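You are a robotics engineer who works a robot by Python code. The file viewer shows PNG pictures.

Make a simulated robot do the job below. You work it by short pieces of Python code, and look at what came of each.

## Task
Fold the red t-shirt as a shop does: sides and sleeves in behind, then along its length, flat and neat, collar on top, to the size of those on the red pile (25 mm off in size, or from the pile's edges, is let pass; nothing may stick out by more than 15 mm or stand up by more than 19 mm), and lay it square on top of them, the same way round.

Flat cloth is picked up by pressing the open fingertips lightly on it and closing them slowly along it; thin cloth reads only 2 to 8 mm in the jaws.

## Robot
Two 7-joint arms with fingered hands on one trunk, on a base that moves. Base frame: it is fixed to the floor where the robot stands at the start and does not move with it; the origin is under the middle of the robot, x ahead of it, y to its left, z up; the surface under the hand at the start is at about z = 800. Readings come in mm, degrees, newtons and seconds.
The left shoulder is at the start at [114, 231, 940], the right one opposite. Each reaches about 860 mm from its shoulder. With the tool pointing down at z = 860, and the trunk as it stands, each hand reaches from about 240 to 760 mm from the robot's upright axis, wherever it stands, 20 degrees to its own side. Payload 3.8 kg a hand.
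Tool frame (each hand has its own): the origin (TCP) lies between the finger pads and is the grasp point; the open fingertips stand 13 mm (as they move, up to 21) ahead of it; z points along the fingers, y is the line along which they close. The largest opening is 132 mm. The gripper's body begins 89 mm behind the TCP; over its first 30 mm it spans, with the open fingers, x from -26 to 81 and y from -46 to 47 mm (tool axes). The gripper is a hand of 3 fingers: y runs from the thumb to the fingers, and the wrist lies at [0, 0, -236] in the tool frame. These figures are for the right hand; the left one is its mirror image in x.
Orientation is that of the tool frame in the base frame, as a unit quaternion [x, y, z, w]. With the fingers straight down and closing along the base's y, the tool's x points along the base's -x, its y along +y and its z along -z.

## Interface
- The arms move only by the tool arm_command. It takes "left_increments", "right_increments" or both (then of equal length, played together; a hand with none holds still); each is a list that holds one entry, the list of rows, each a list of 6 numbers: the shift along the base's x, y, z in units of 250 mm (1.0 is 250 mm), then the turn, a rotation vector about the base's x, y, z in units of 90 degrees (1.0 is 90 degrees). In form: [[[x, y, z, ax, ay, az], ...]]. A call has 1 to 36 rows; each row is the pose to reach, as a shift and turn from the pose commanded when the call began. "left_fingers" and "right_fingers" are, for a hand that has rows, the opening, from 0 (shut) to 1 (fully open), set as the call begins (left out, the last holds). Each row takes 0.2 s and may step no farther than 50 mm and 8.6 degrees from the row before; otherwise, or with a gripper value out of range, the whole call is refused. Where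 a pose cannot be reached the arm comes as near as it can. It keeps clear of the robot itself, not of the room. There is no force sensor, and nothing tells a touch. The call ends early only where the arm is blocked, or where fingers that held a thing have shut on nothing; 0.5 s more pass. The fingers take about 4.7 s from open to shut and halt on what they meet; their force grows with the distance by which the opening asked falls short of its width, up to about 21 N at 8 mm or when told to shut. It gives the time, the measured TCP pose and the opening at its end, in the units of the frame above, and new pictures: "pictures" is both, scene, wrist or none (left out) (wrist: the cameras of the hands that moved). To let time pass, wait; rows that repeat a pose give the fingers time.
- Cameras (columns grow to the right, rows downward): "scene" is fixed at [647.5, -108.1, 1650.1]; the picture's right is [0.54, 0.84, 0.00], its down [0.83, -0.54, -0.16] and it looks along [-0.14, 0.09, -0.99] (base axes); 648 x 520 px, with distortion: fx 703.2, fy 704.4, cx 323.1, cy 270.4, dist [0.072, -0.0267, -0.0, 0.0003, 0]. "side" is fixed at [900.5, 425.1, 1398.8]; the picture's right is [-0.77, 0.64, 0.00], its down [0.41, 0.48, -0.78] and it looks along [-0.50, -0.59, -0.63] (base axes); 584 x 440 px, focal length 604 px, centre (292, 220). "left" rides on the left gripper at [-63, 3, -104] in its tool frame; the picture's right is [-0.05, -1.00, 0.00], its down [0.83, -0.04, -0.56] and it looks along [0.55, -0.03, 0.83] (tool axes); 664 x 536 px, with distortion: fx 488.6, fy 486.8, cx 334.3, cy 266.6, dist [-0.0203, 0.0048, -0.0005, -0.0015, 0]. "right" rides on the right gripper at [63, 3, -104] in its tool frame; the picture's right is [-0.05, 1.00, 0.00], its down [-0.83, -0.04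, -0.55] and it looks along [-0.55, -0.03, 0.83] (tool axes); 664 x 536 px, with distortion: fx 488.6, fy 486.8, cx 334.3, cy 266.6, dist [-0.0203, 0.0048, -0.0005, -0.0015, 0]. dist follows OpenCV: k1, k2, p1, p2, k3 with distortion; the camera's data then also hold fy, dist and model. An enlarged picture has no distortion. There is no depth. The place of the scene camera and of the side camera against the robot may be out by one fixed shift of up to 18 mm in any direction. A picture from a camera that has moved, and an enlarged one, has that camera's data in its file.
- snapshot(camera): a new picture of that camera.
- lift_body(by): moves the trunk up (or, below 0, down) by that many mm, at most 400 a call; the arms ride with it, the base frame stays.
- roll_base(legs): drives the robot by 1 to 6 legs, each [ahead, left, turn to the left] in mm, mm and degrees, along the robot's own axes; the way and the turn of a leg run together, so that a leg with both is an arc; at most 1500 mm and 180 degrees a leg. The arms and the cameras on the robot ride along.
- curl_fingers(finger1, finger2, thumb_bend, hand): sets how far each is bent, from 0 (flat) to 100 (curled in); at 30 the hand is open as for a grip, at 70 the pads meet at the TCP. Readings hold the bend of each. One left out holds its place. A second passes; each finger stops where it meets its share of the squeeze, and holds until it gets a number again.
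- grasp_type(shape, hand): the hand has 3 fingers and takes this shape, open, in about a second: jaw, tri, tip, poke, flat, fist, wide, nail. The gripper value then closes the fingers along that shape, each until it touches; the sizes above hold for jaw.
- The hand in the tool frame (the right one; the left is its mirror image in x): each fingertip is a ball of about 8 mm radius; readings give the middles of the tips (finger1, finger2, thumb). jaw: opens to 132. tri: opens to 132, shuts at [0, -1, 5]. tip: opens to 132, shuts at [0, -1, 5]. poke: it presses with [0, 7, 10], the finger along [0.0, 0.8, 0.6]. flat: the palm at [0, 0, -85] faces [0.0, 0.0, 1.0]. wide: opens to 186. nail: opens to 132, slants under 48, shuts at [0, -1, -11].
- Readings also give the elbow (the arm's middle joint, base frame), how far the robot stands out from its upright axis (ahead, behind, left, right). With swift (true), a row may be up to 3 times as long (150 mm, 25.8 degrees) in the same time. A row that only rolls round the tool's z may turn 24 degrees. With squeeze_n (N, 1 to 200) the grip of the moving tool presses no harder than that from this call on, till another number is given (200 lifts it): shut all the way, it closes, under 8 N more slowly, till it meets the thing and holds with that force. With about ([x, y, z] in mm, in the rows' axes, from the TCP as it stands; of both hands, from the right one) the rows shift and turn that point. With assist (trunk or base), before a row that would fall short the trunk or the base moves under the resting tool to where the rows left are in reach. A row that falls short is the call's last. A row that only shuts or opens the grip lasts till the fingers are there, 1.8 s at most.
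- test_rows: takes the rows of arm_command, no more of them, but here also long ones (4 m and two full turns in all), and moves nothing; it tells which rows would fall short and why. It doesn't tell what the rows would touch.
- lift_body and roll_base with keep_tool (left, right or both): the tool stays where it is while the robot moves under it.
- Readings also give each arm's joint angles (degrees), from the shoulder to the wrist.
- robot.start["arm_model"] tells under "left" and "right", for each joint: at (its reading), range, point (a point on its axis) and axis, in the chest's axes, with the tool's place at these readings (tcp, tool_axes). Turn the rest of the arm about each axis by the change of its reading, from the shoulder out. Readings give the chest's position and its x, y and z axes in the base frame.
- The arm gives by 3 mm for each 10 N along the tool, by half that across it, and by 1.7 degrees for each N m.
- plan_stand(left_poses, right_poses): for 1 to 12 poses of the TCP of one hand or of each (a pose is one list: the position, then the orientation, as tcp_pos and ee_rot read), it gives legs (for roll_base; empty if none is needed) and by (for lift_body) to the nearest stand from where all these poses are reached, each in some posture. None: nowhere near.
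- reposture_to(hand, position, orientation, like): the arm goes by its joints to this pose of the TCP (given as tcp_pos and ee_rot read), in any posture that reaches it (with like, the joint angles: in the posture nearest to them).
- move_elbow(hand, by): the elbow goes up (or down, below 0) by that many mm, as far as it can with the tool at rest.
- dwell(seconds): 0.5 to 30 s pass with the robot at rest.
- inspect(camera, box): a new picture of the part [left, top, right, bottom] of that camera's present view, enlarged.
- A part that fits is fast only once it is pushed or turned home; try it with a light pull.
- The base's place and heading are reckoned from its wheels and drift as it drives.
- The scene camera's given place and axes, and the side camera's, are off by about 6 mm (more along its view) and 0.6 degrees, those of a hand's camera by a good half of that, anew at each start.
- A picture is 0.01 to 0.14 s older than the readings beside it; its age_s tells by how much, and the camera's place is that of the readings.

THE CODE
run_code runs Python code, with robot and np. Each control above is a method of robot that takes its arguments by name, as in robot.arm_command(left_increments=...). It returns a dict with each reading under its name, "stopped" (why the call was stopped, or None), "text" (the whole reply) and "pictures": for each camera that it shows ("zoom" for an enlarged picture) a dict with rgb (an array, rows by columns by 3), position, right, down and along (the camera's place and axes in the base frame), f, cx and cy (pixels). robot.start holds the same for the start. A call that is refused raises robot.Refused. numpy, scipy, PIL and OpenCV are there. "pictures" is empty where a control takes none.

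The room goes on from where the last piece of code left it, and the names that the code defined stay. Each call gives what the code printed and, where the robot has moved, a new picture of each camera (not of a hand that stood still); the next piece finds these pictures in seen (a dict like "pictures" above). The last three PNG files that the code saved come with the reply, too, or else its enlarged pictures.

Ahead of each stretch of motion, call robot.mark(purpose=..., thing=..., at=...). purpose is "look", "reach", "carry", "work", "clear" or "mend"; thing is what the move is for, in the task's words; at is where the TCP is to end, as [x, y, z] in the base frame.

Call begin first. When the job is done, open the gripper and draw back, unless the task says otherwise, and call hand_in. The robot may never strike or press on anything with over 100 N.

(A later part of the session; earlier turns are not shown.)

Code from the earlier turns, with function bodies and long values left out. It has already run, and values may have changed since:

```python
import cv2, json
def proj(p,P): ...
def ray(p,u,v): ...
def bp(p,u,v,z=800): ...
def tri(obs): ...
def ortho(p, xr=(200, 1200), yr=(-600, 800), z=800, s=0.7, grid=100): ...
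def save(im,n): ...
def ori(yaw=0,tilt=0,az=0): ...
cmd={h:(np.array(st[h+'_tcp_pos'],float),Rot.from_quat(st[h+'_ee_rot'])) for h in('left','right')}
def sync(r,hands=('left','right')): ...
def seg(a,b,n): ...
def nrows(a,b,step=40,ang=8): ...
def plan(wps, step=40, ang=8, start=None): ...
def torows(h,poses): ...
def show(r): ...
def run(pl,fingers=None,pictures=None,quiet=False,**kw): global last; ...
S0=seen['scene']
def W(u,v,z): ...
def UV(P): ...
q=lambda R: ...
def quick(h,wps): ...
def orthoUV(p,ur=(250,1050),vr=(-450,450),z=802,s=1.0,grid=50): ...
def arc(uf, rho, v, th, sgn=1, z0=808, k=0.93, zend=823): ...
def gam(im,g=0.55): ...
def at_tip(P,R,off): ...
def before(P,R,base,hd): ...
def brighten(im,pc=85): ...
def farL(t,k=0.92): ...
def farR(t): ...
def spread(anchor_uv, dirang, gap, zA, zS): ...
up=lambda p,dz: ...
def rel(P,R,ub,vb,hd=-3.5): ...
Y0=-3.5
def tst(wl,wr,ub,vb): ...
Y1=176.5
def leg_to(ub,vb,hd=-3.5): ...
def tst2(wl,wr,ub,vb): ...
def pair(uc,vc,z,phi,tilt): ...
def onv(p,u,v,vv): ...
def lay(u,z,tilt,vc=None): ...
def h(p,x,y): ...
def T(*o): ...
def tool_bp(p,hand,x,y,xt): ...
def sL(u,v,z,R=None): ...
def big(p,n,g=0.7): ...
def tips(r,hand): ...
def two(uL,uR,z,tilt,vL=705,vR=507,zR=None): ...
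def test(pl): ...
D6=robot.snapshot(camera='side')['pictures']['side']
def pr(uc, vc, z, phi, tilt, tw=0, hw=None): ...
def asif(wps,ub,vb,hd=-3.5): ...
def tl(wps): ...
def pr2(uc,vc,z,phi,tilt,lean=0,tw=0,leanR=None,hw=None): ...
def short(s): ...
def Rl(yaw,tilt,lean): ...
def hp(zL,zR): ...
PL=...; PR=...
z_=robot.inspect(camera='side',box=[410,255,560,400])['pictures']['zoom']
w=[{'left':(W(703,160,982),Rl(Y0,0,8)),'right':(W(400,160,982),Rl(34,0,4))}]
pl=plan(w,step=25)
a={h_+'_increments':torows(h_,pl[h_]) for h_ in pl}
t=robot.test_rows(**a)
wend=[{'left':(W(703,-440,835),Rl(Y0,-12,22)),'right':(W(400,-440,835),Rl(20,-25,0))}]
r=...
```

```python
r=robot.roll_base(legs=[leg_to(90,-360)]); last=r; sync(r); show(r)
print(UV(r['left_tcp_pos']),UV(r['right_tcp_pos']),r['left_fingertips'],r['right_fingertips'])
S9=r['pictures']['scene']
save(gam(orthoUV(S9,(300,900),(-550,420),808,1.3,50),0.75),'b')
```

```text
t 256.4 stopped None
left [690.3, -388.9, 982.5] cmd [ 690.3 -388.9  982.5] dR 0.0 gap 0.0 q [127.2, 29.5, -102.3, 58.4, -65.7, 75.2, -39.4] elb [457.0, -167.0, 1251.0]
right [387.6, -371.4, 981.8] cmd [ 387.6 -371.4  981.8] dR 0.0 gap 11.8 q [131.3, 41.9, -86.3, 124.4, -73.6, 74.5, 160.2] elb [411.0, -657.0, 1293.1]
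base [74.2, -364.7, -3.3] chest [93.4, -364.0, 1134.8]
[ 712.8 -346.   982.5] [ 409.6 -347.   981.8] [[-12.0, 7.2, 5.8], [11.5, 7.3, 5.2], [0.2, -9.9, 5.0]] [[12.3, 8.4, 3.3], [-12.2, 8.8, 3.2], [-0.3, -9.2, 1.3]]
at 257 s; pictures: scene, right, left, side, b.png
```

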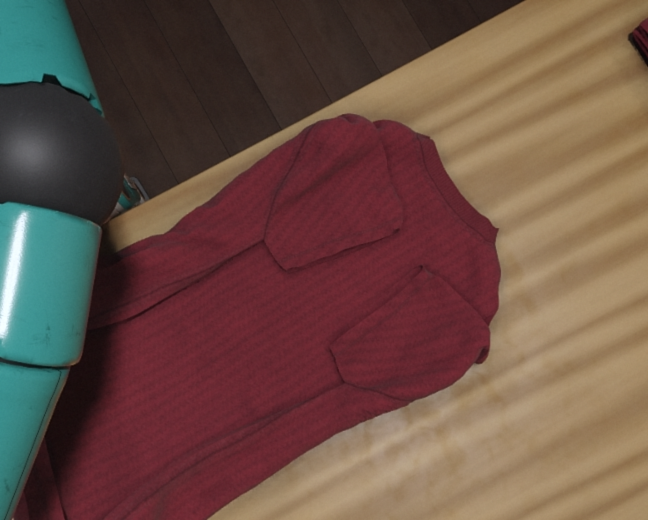

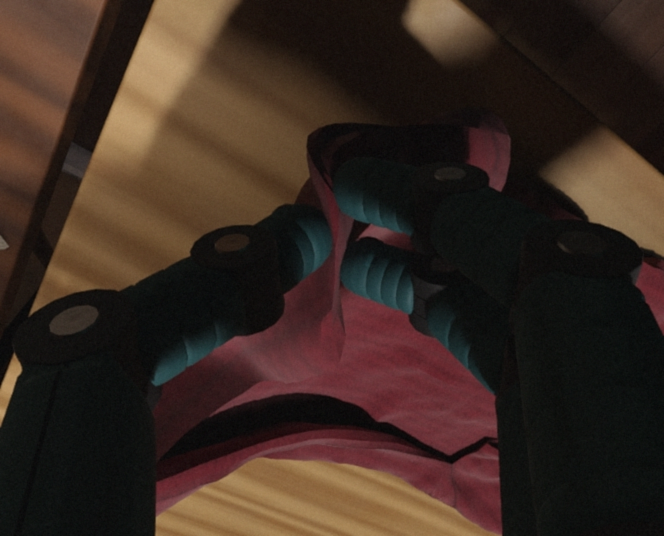

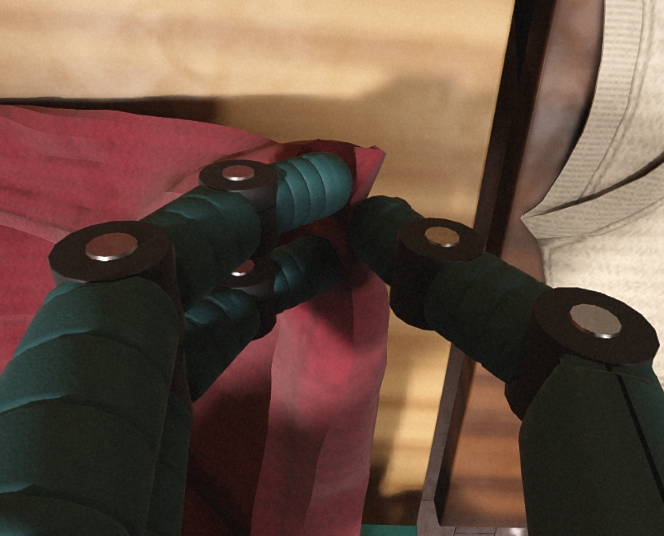

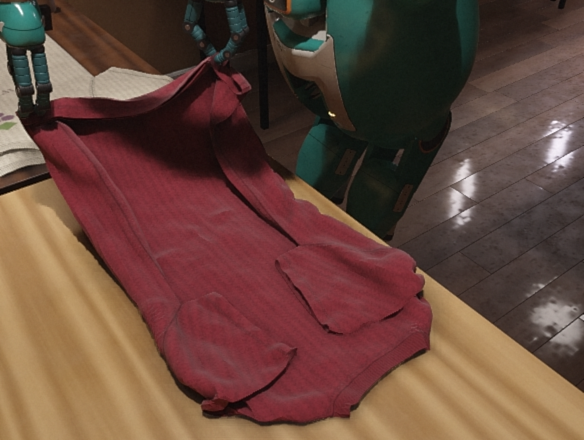

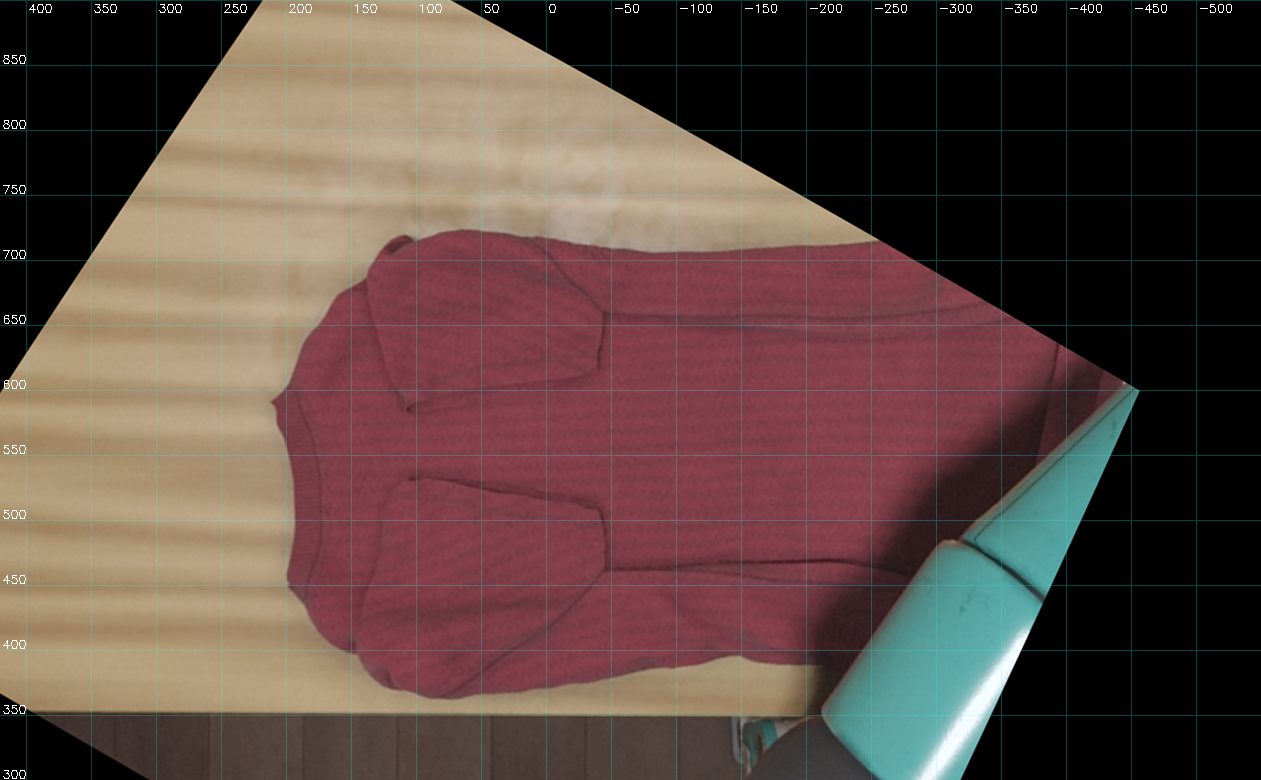

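```python
Li=robot.snapshot(camera='left')['pictures']['left']; Ri=robot.snapshot(camera='right')['pictures']['right']; D9=robot.snapshot(camera='side')['pictures']['side']
print([UV(bp(Li,x,y,800)) for x,y in [(512,10),(490,200),(420,510)]],[UV(bp(Ri,x,y,800)) for x,y in [(152,5),(100,125),(30,320)]])
print([UV(bp(D6,x,y,800)) for x,y in [(0,195),(120,152)]], [UV(bp(D9,x,y,800)) for x,y in [(219,119)]])
z_=robot.inspect(camera='side',box=[140,230,450,435])['pictures']['zoom']
save(cv2.resize(gam(z_['rgb'],0.65),None,fx=2,fy=2),'a')
z_=robot.inspect(camera='scene',box=[250,100,520,430])['pictures']['zoom']; Z9=z_
save(gam(orthoUV(z_,(340,760),(-120,250),808,3,50),0.7),'b')
save(gam(orthoUV(S0,(300,1100),(-500,450),803,1.2,50),0.75),'c')
```

```text
[array([ 778.9, -439.8,  800. ]), array([ 672.6, -448.2,  800. ]), array([ 385.1, -442.7,  800. ])] [array([ 445.6, -446.5,  800. ]), array([ 525.7, -447.5,  800. ]), array([ 722.2, -441.1,  800. ])]
[array([ 784.7, -451.8,  800. ]), array([ 570.7, -456.1,  800. ])] [array([ 363.6, -451.8,  800. ])]
at 257 s; pictures: a.png, b.png, c.png
```

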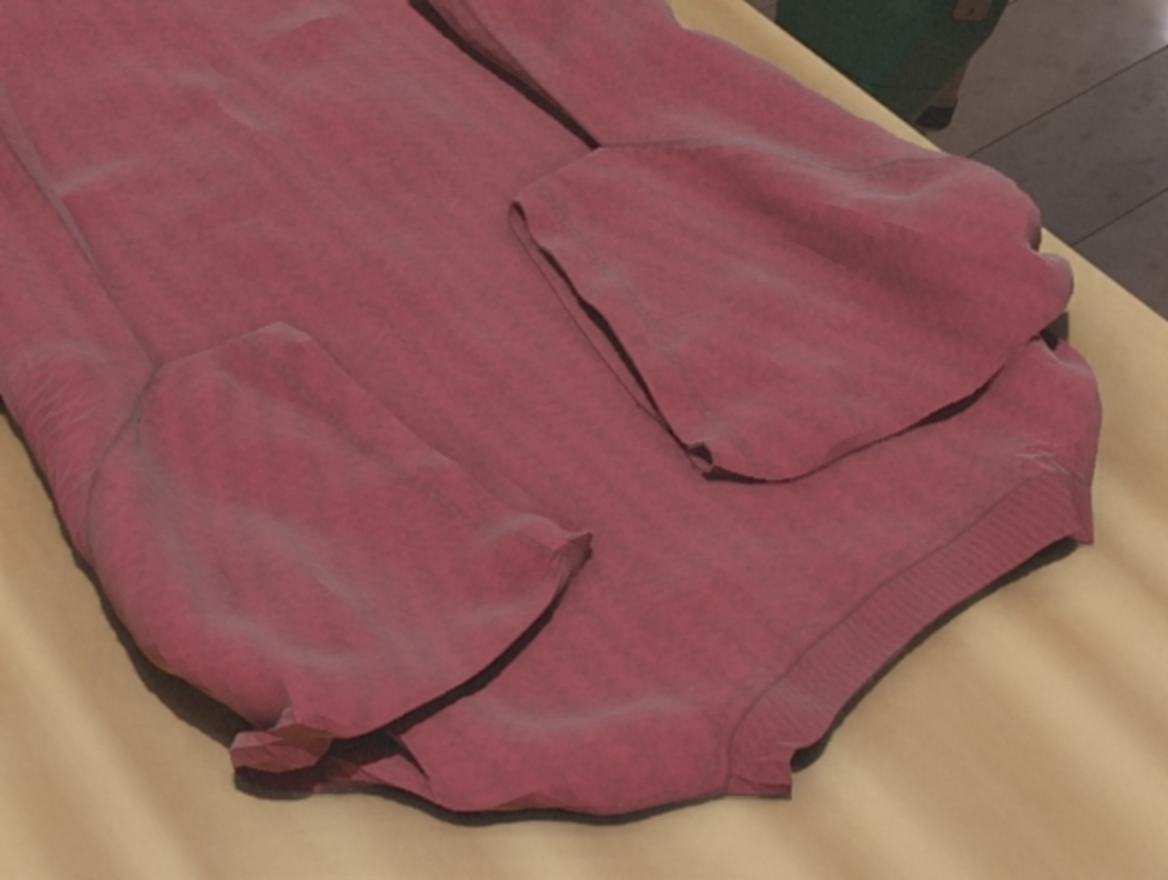

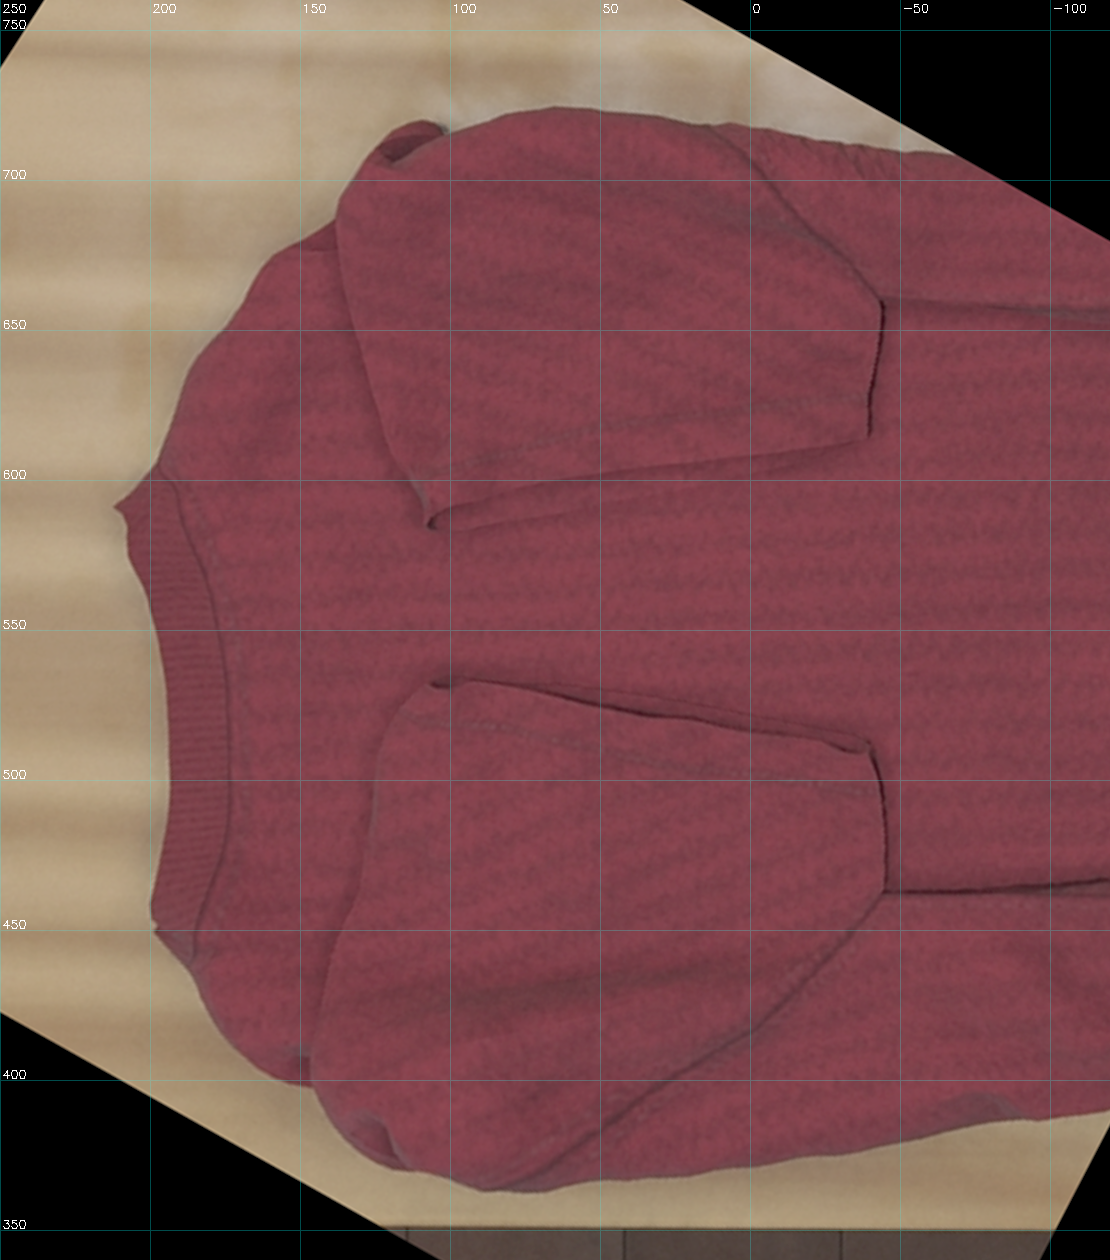

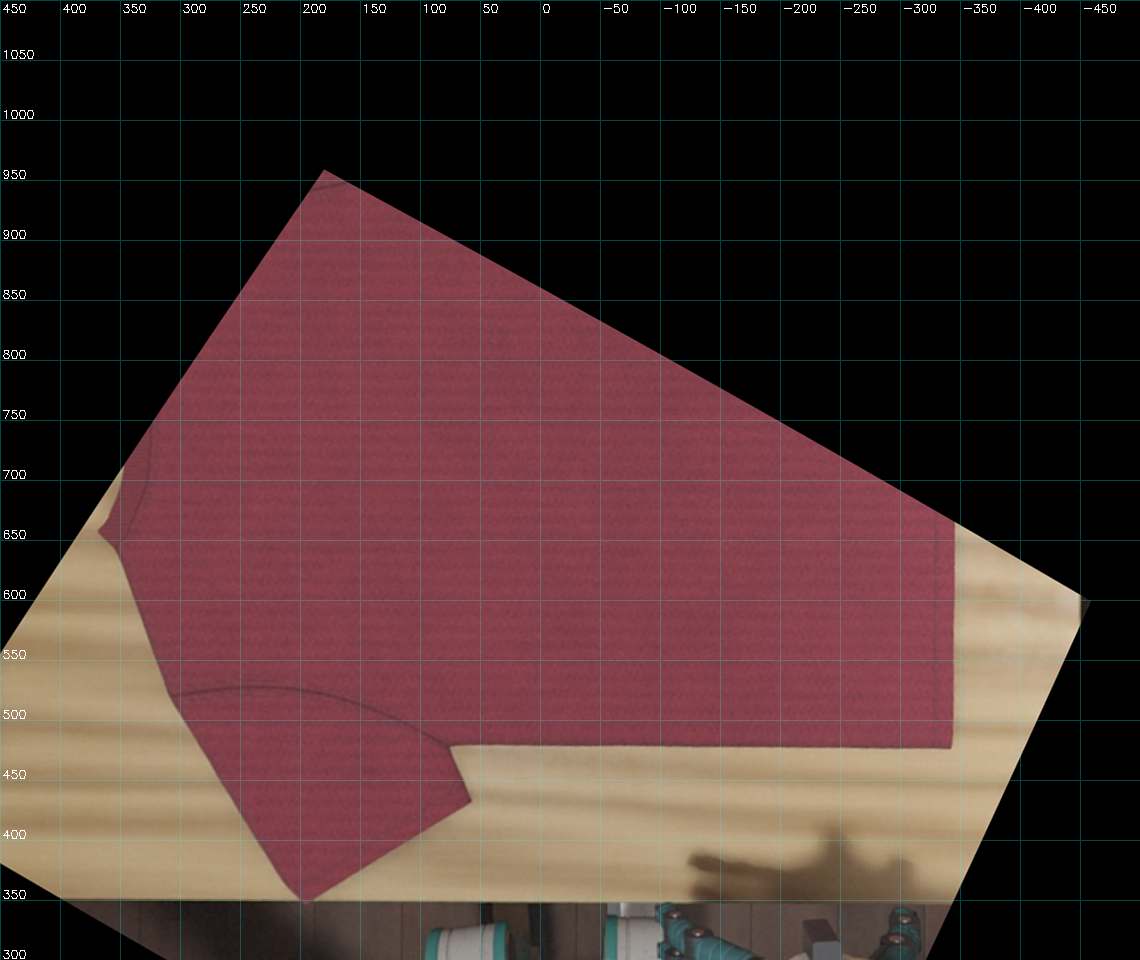

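```python
D5=D6
save(np.hstack([cv2.resize(Li['rgb'][0:536,380:664],None,fx=2,fy=2),cv2.resize(robot.snapshot(camera='side')['pictures']['side']['rgb'][0:220,0:180],(877,1072)),]),'a')
X,e=tri([(Li,523,217),(D6,69,163)]); print('white collar tip',UV(X),e)
for z in (790,800,810): print(z,'next table edge',[UV(bp(Li,x,y,z)) for x,y in [(533,10),(437,500)]],[UV(bp(D6,x,y,z)) for x,y in [(0,188),(120,146)]])
w=[{'left':(W(708,-400,915),Rl(Y0,-5,17)),'right':(W(402,-408,915),Rl(28,-12,2))},{'left':(W(708,-445,832),Rl(Y0,-12,22)),'right':(W(400,-460,830),Rl(22,-22,0))}]
pl=plan(w,step=25); test(pl)
```

```text
white collar tip [ 661.5 -470.6  803. ] [1.8767338843364239, 1.8767338843362824]
790 next table edge [array([ 780.3, -454.9,  790. ]), array([ 386.2, -459.8,  790. ])] [array([ 777.4, -487.9,  790. ]), array([ 557. , -491.1,  790. ])]
800 next table edge [array([ 779.6, -451.1,  800. ]), array([ 398.6, -455.9,  800. ])] [array([ 779., -472.,  800.]), array([ 562.2, -475.1,  800. ])]
810 next table edge [array([ 779. , -447.4,  810. ]), array([ 411., -452.,  810.])] [array([ 780.6, -456.1,  810. ]), array([ 567.4, -459.2,  810. ])]
8 every row is in reach
at 257 s; pictures: scene, side, a.png
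```

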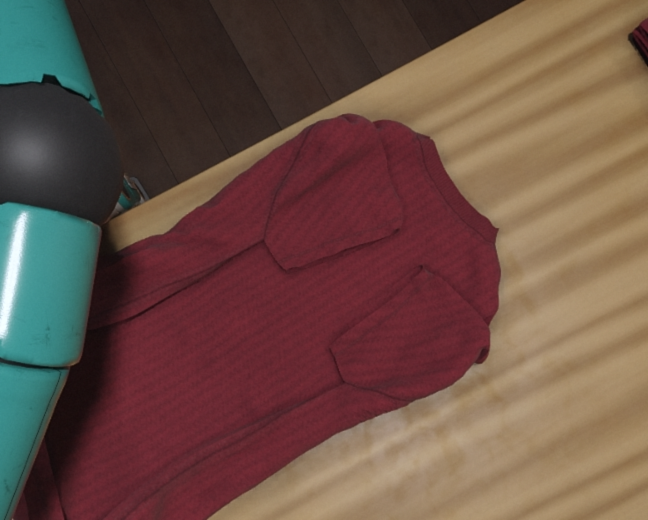

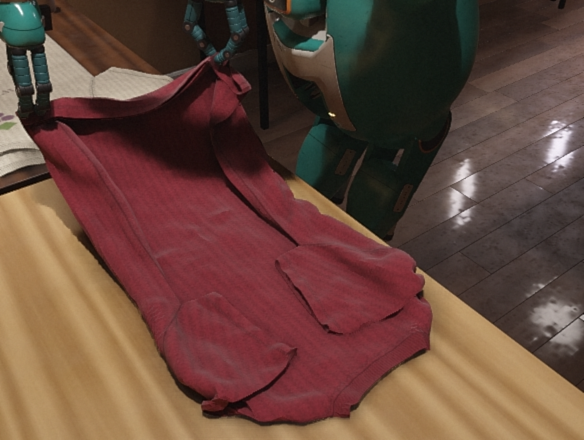

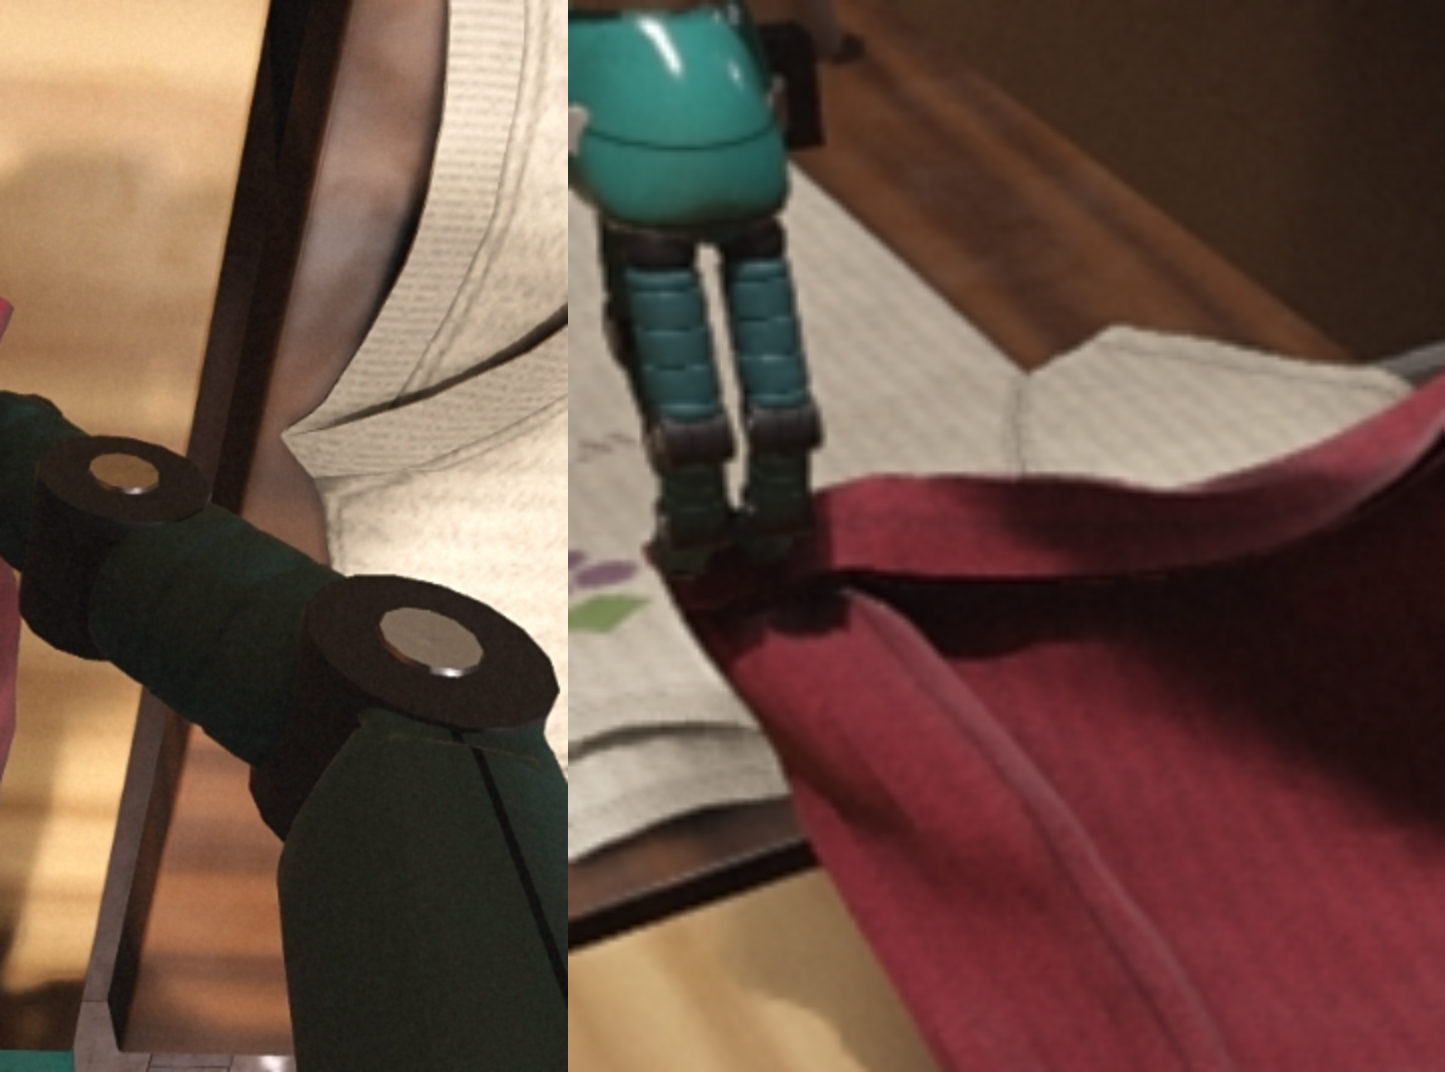

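```python
w=[{'left':(W(710,-385,910),Rl(Y0,-8,15)),'right':(W(403,-395,910),Rl(28,-12,2))},{'left':(W(710,-412,830),Rl(Y0,-22,22)),'right':(W(402,-428,828),Rl(22,-25,0))}]
pl=plan(w,step=25)
a={h_+'_increments':torows(h_,pl[h_]) for h_ in pl}
t=robot.test_rows(**a); print(t['text'][:300])
if 'every row is in reach' in t['text']:
    r=run(pl,pictures='both')
    z_=robot.inspect(camera='side',box=[0,90,300,300])['pictures']['zoom']
    save(cv2.resize(gam(z_['rgb'],0.65),None,fx=2,fy=2),'a')
```

```text
every row is in reach
left fingertips at the last pose, as now bent (base frame): [[696.0, -447.0, 832.0], [673.0, -446.0, 824.0], [686.0, -462.0, 822.0]]
right fingertips at the last pose, as now bent (base frame): [[361.0, -447.0, 827.0], [383.0, -439.0, 831.0], [378.0, -459.0, 824.0]]
t 259.1 stopped None
left [683.2, -454.0, 830.8] cmd [ 683.5 -454.6  830. ] dR 0.1 gap 0.0 q [116.0, -4.8, -117.2, 31.0, -81.4, 75.8, -24.4] elb [413.9, -319.0, 1126.0]
right [375.2, -451.1, 828.1] cmd [ 375.1 -451.7  828. ] dR 0.3 gap 10.0 q [98.9, 67.8, -99.2, 140.3, -113.3, 43.2, 164.7] elb [359.1, -824.9, 1162.1]
base [74.2, -364.4, -3.3] chest [93.1, -363.0, 1134.7]
at 259 s; pictures: scene, right, left, side, a.png
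```

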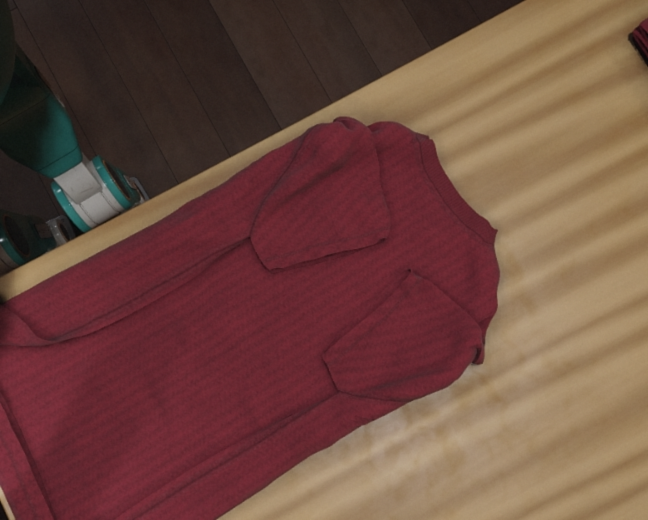

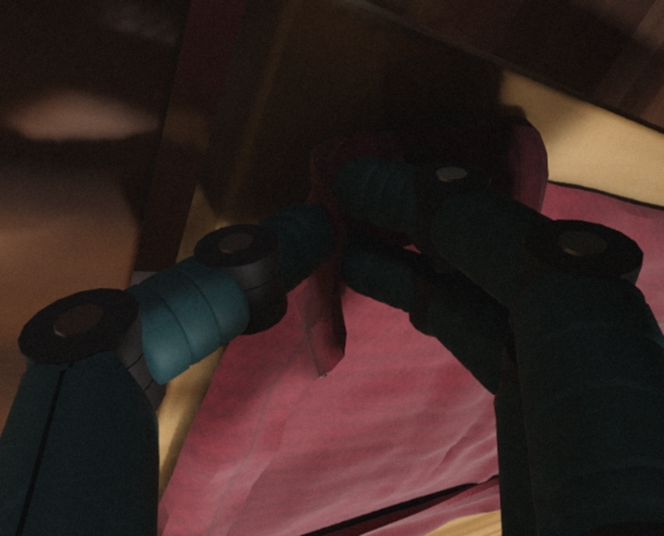

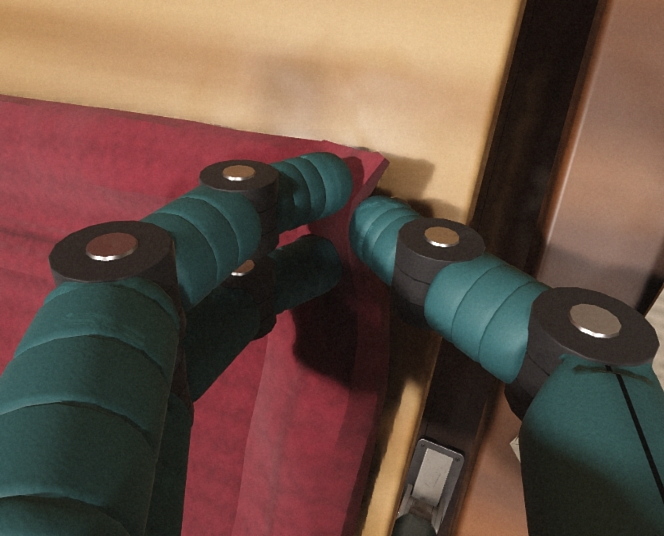

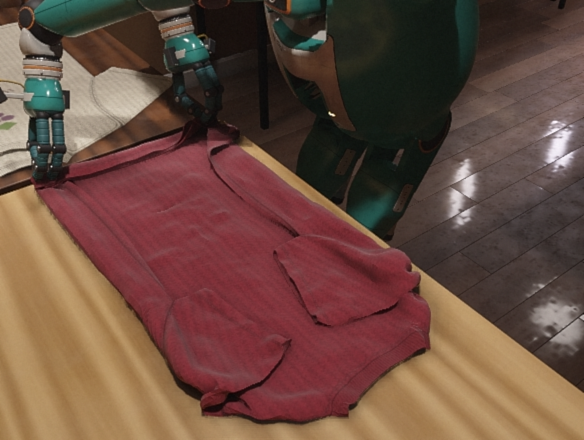

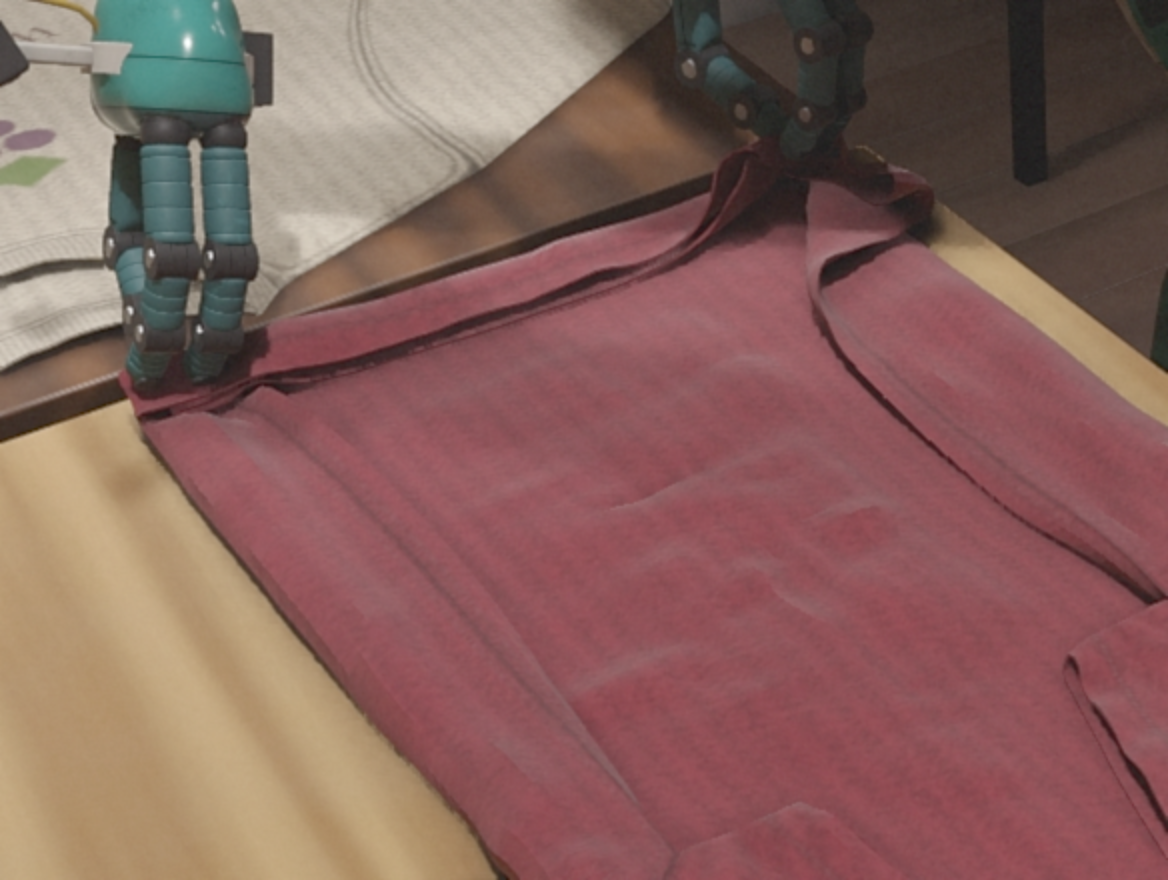

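```python
w=[{'left':up(cmd['left'],45),'right':up(cmd['right'],45),'n':3},
   {'left':(W(680,-340,905),Rl(Y0,-10,12)),'right':(W(420,-350,905),Rl(98,-8,0))},
   {'left':(W(645,-260,900),Rl(Y0,0,0)),'right':(W(435,-270,900),Rl(Y1,0,0))}]
pl=plan(w,step=40,ang=8.4)
a={h_+'_increments':torows(h_,pl[h_]) for h_ in pl}
t=robot.test_rows(**a); print(len(pl['left']),t['text'][:400])
if 'every row is in reach' in t['text']:
    robot.mark(purpose='mend',thing='red t-shirt, shoulders',at=[float(x) for x in W(640,160,815)])
    r=run(pl,fingers={'left':34/132,'right':34/132},pictures='both')
    z_=robot.inspect(camera='side',box=[0,90,300,300])['pictures']['zoom']
    save(cv2.resize(gam(z_['rgb'],0.65),None,fx=2,fy=2),'a')
```

```text
23 every row is in reach
left fingertips at the last pose, as now bent (base frame): [[640.0, -294.0, 894.0], [616.0, -291.0, 895.0], [627.0, -309.0, 895.0]]
right fingertips at the last pose, as now bent (base frame): [[429.0, -305.0, 896.0], [405.0, -304.0, 896.0], [418.0, -288.0, 899.0]]
t 264.3 stopped None
left [627.4, -298.1, 899.6] cmd [ 627.9 -298.9  900. ] dR 0.3 gap 36.3 q [121.7, 44.7, -107.1, 82.6, -67.0, 67.4, -35.3] elb [456.1, -74.0, 1239.0]
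right [417.5, -295.2, 900.2] cmd [ 417.7 -296.1  900. ] dR 0.3 gap 34.0 q [121.1, 25.2, -89.2, 105.6, -80.4, 73.1, 13.7] elb [442.0, -582.0, 1218.0]
base [74.2, -364.5, -3.3] chest [92.7, -363.6, 1135.7]
at 264 s; pictures: scene, right, left, side, a.png
```

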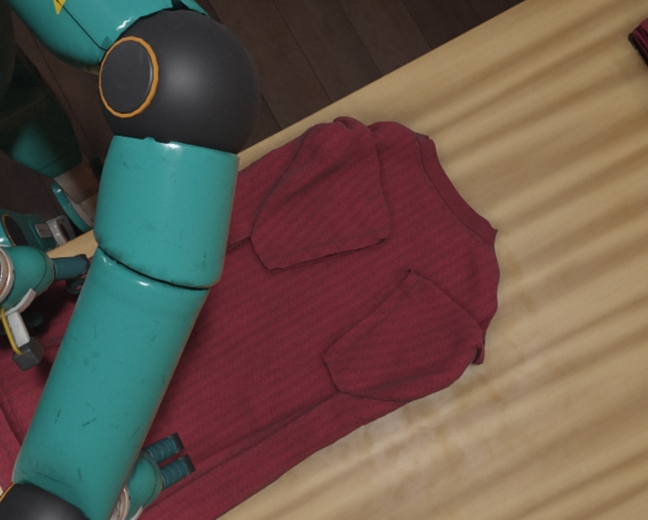

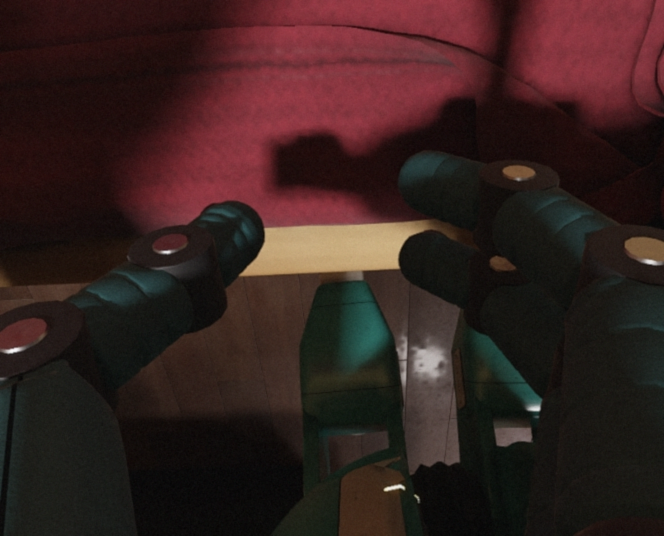

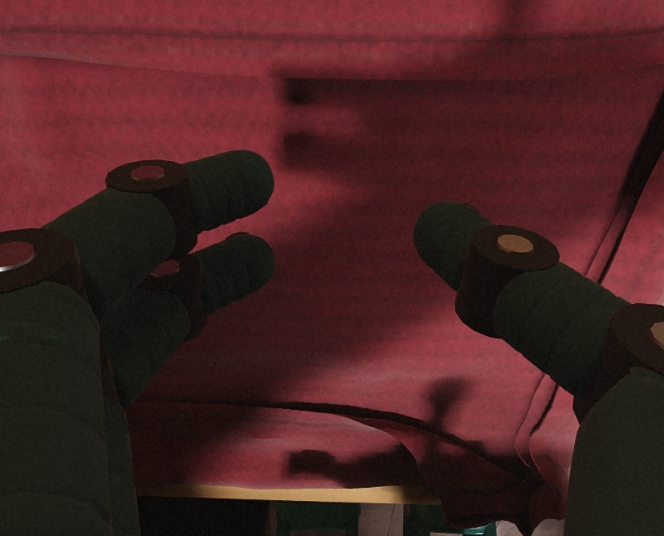

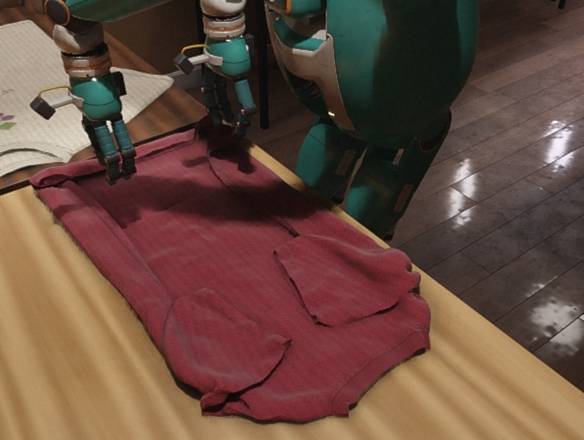

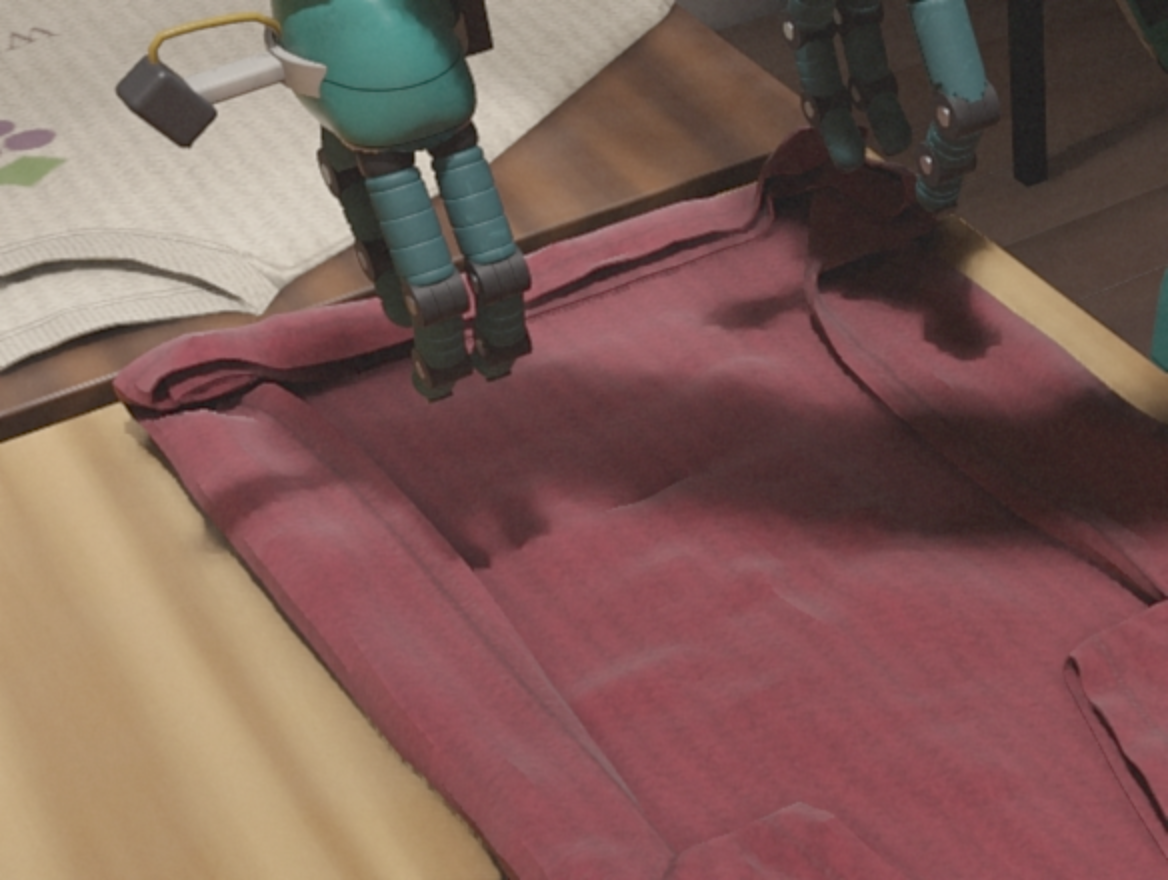

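```python
r=robot.roll_base(legs=[leg_to(90,60)]); last=r; sync(r); show(r)
print(tips(r,'left'),tips(r,'right'))
Lj=robot.snapshot(camera='left')['pictures']['left']; Rj=robot.snapshot(camera='right')['pictures']['right']
save(gam(np.hstack([orthoUV(Lj,(480,740),(30,260),805,2.8,20),orthoUV(Rj,(330,590),(30,260),805,2.8,20)]),0.6),'a')
```

```text
t 268.3 stopped None
left [652.1, 97.8, 900.0] cmd [652.1  97.8 900. ] dR 0.0 gap 36.3 q [121.7, 44.7, -107.1, 82.5, -67.0, 67.4, -35.3] elb [487.0, 326.0, 1239.0]
right [441.9, 106.4, 900.3] cmd [441.9 106.4 900.3] dR 0.0 gap 34.0 q [121.1, 25.3, -89.2, 105.7, -80.5, 73.1, 14.0] elb [458.9, -181.0, 1218.3]
base [96.6, 44.9, -4.6] chest [115.7, 46.9, 1135.8]
[array([657.6, 162. , 895.2]), array([634.1, 163.5, 895.4]), array([644.1, 109.9, 896.2])] [array([445.7, 107.8, 895.7]), array([422. , 108.6, 896.3]), array([435.6, 159.7, 896.2])]
at 268 s; pictures: scene, right, left, side, a.png
```

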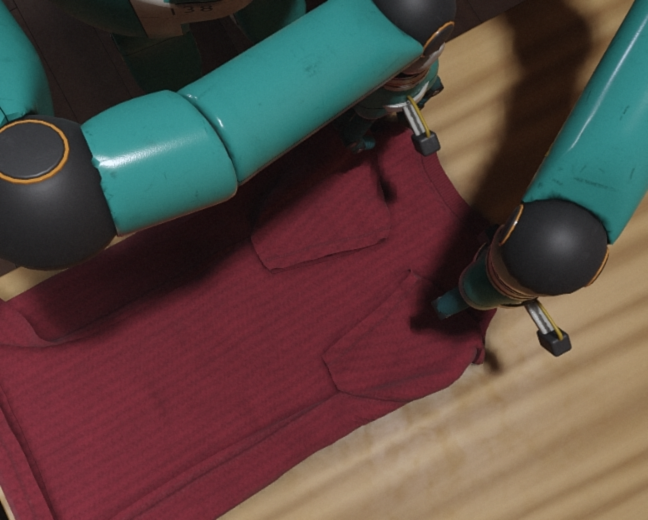

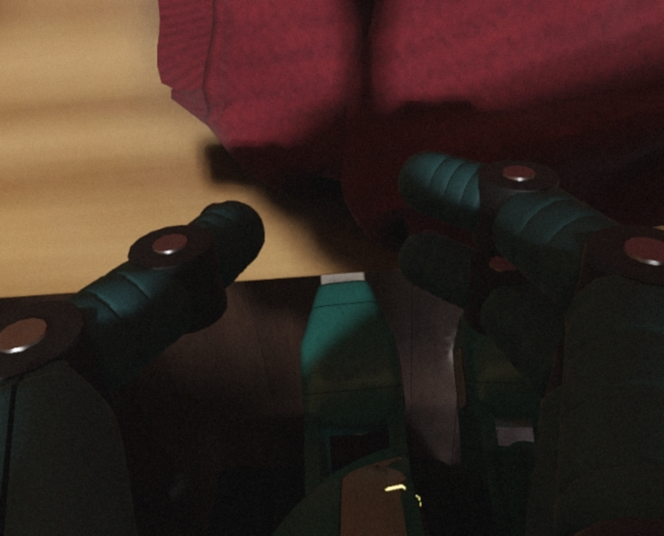

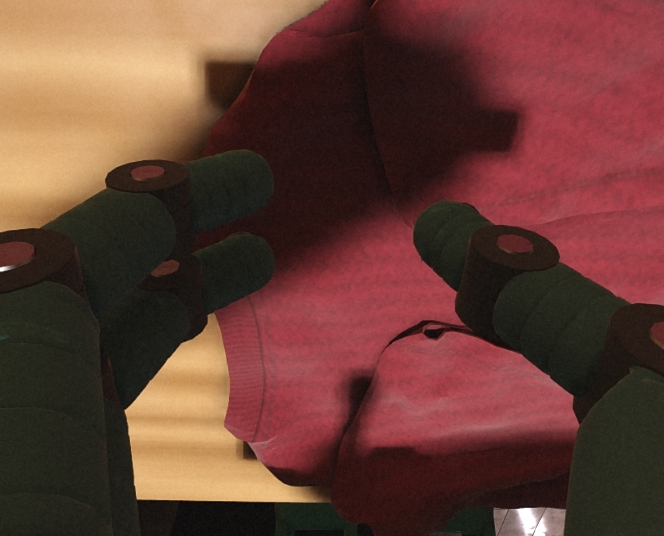

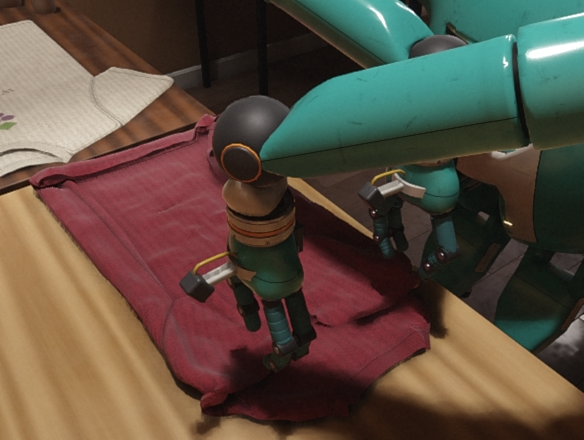

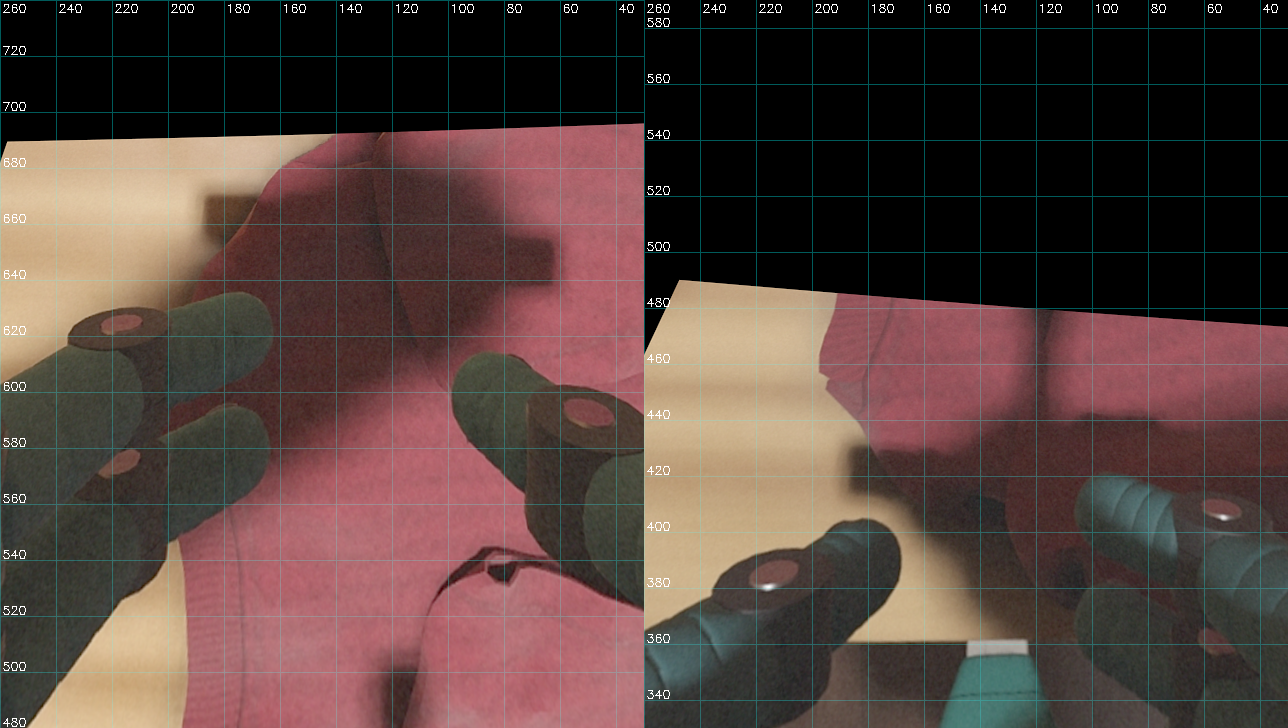

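```python
RY0=Rl(Y0,0,0);RY1=Rl(Y1,0,0)
def lr(L,R,RL_=None,RR_=None,**k): return dict({'left':(W(*L),RL_ if RL_ is not None else RY0),'right':(W(*R),RR_ if RR_ is not None else RY1)},**k)
def go(wps,fingers=None,pictures=None,step=40,ang=8,**kw):
    pl=plan(wps,step=step,ang=ang); n=len(next(iter(pl.values())))
    a={h_+'_increments':torows(h_,pl[h_] if n<=36 else pl[h_][::-1][::2][::-1]) for h_ in pl}
    t=robot.test_rows(**a)
    if 'every row is in reach' not in t['text']: raise RuntimeError(t['text'][:700])
    return run(pl,fingers=fingers,pictures=pictures,**kw)
def wr(r,n='a',g=0.55): save(gam(np.hstack([r['pictures'][k]['rgb'] for k in('left','right') if k in r['pictures']]),g),n)
r=go([lr((636,158,835),(446,156,835)),lr((636,158,814.5),(446,156,814.5),step=7)],fingers={'left':27/132,'right':27/132},step=30)
print(tips(r,'left'),tips(r,'right'))
r=go([lr((636,158,814),(446,156,814),n=1),lr((636,158,814),(446,156,814),n=5)],fingers={'left':0,'right':0})
r=go([lr((640,163,860),(446,163,860),step=15)],pictures='both')
print(r['left_fingertips'],r['right_fingertips']); wr(r)
```

```text
t 269.8 stopped None
left [644.5, 118.7, 815.9] cmd [644.5 118.9 814.5] dR 0.2 gap 26.6 q [114.0, 44.1, -110.0, 84.0, -73.3, 59.4, -32.4] elb [495.0, 334.9, 1195.9]
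right [454.3, 128.1, 816.8] cmd [454.7 128.5 814.5] dR 0.3 gap 27.0 q [114.0, 17.1, -95.2, 96.8, -88.4, 68.3, 11.7] elb [463.1, -148.8, 1163.1]
base [96.6, 44.7, -4.6] chest [115.1, 46.5, 1136.1]
[array([647.6, 178.9, 810.9]), array([624.6, 178.9, 811.3]), array([636.6, 136.3, 812.2])] [array([457.5, 133.7, 812.1]), array([434.3, 133.9, 811. ]), array([445.7, 177.9, 812.3])]
t 272.9 stopped None
left [644.4, 118.1, 815.5] cmd [644.5 118.9 814. ] dR 0.3 gap 0.0 q [114.0, 44.1, -110.0, 84.0, -73.3, 59.3, -32.3] elb [495.1, 334.2, 1195.0]
right [454.8, 128.0, 815.9] cmd [454.7 128.5 814. ] dR 0.3 gap 0.0 q [114.0, 17.1, -95.2, 96.8, -88.5, 68.2, 11.6] elb [463.0, -150.1, 1162.0]
base [96.6, 44.7, -4.6] chest [115.2, 46.5, 1135.9]
t 274.1 stopped None
left [648.8, 123.3, 860.5] cmd [648.8 123.6 860. ] dR 0.3 gap 0.0 q [118.1, 46.7, -109.3, 85.1, -70.0, 63.0, -34.2] elb [487.8, 341.9, 1221.9]
right [455.4, 135.0, 860.3] cmd [455.1 135.5 860. ] dR 0.3 gap 0.0 q [117.5, 18.4, -91.4, 97.3, -84.2, 71.7, 10.9] elb [461.1, -150.0, 1188.0]
base [96.6, 44.7, -4.6] chest [115.2, 46.8, 1136.7]
[[-12.1, 1.6, 3.7], [12.5, 0.5, 4.5], [0.4, -10.3, 2.5]] [[11.8, 4.0, 3.4], [-12.1, 2.9, 4.9], [-0.6, -8.6, 3.5]]
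at 274 s; pictures: scene, right, left, side, a.png
```

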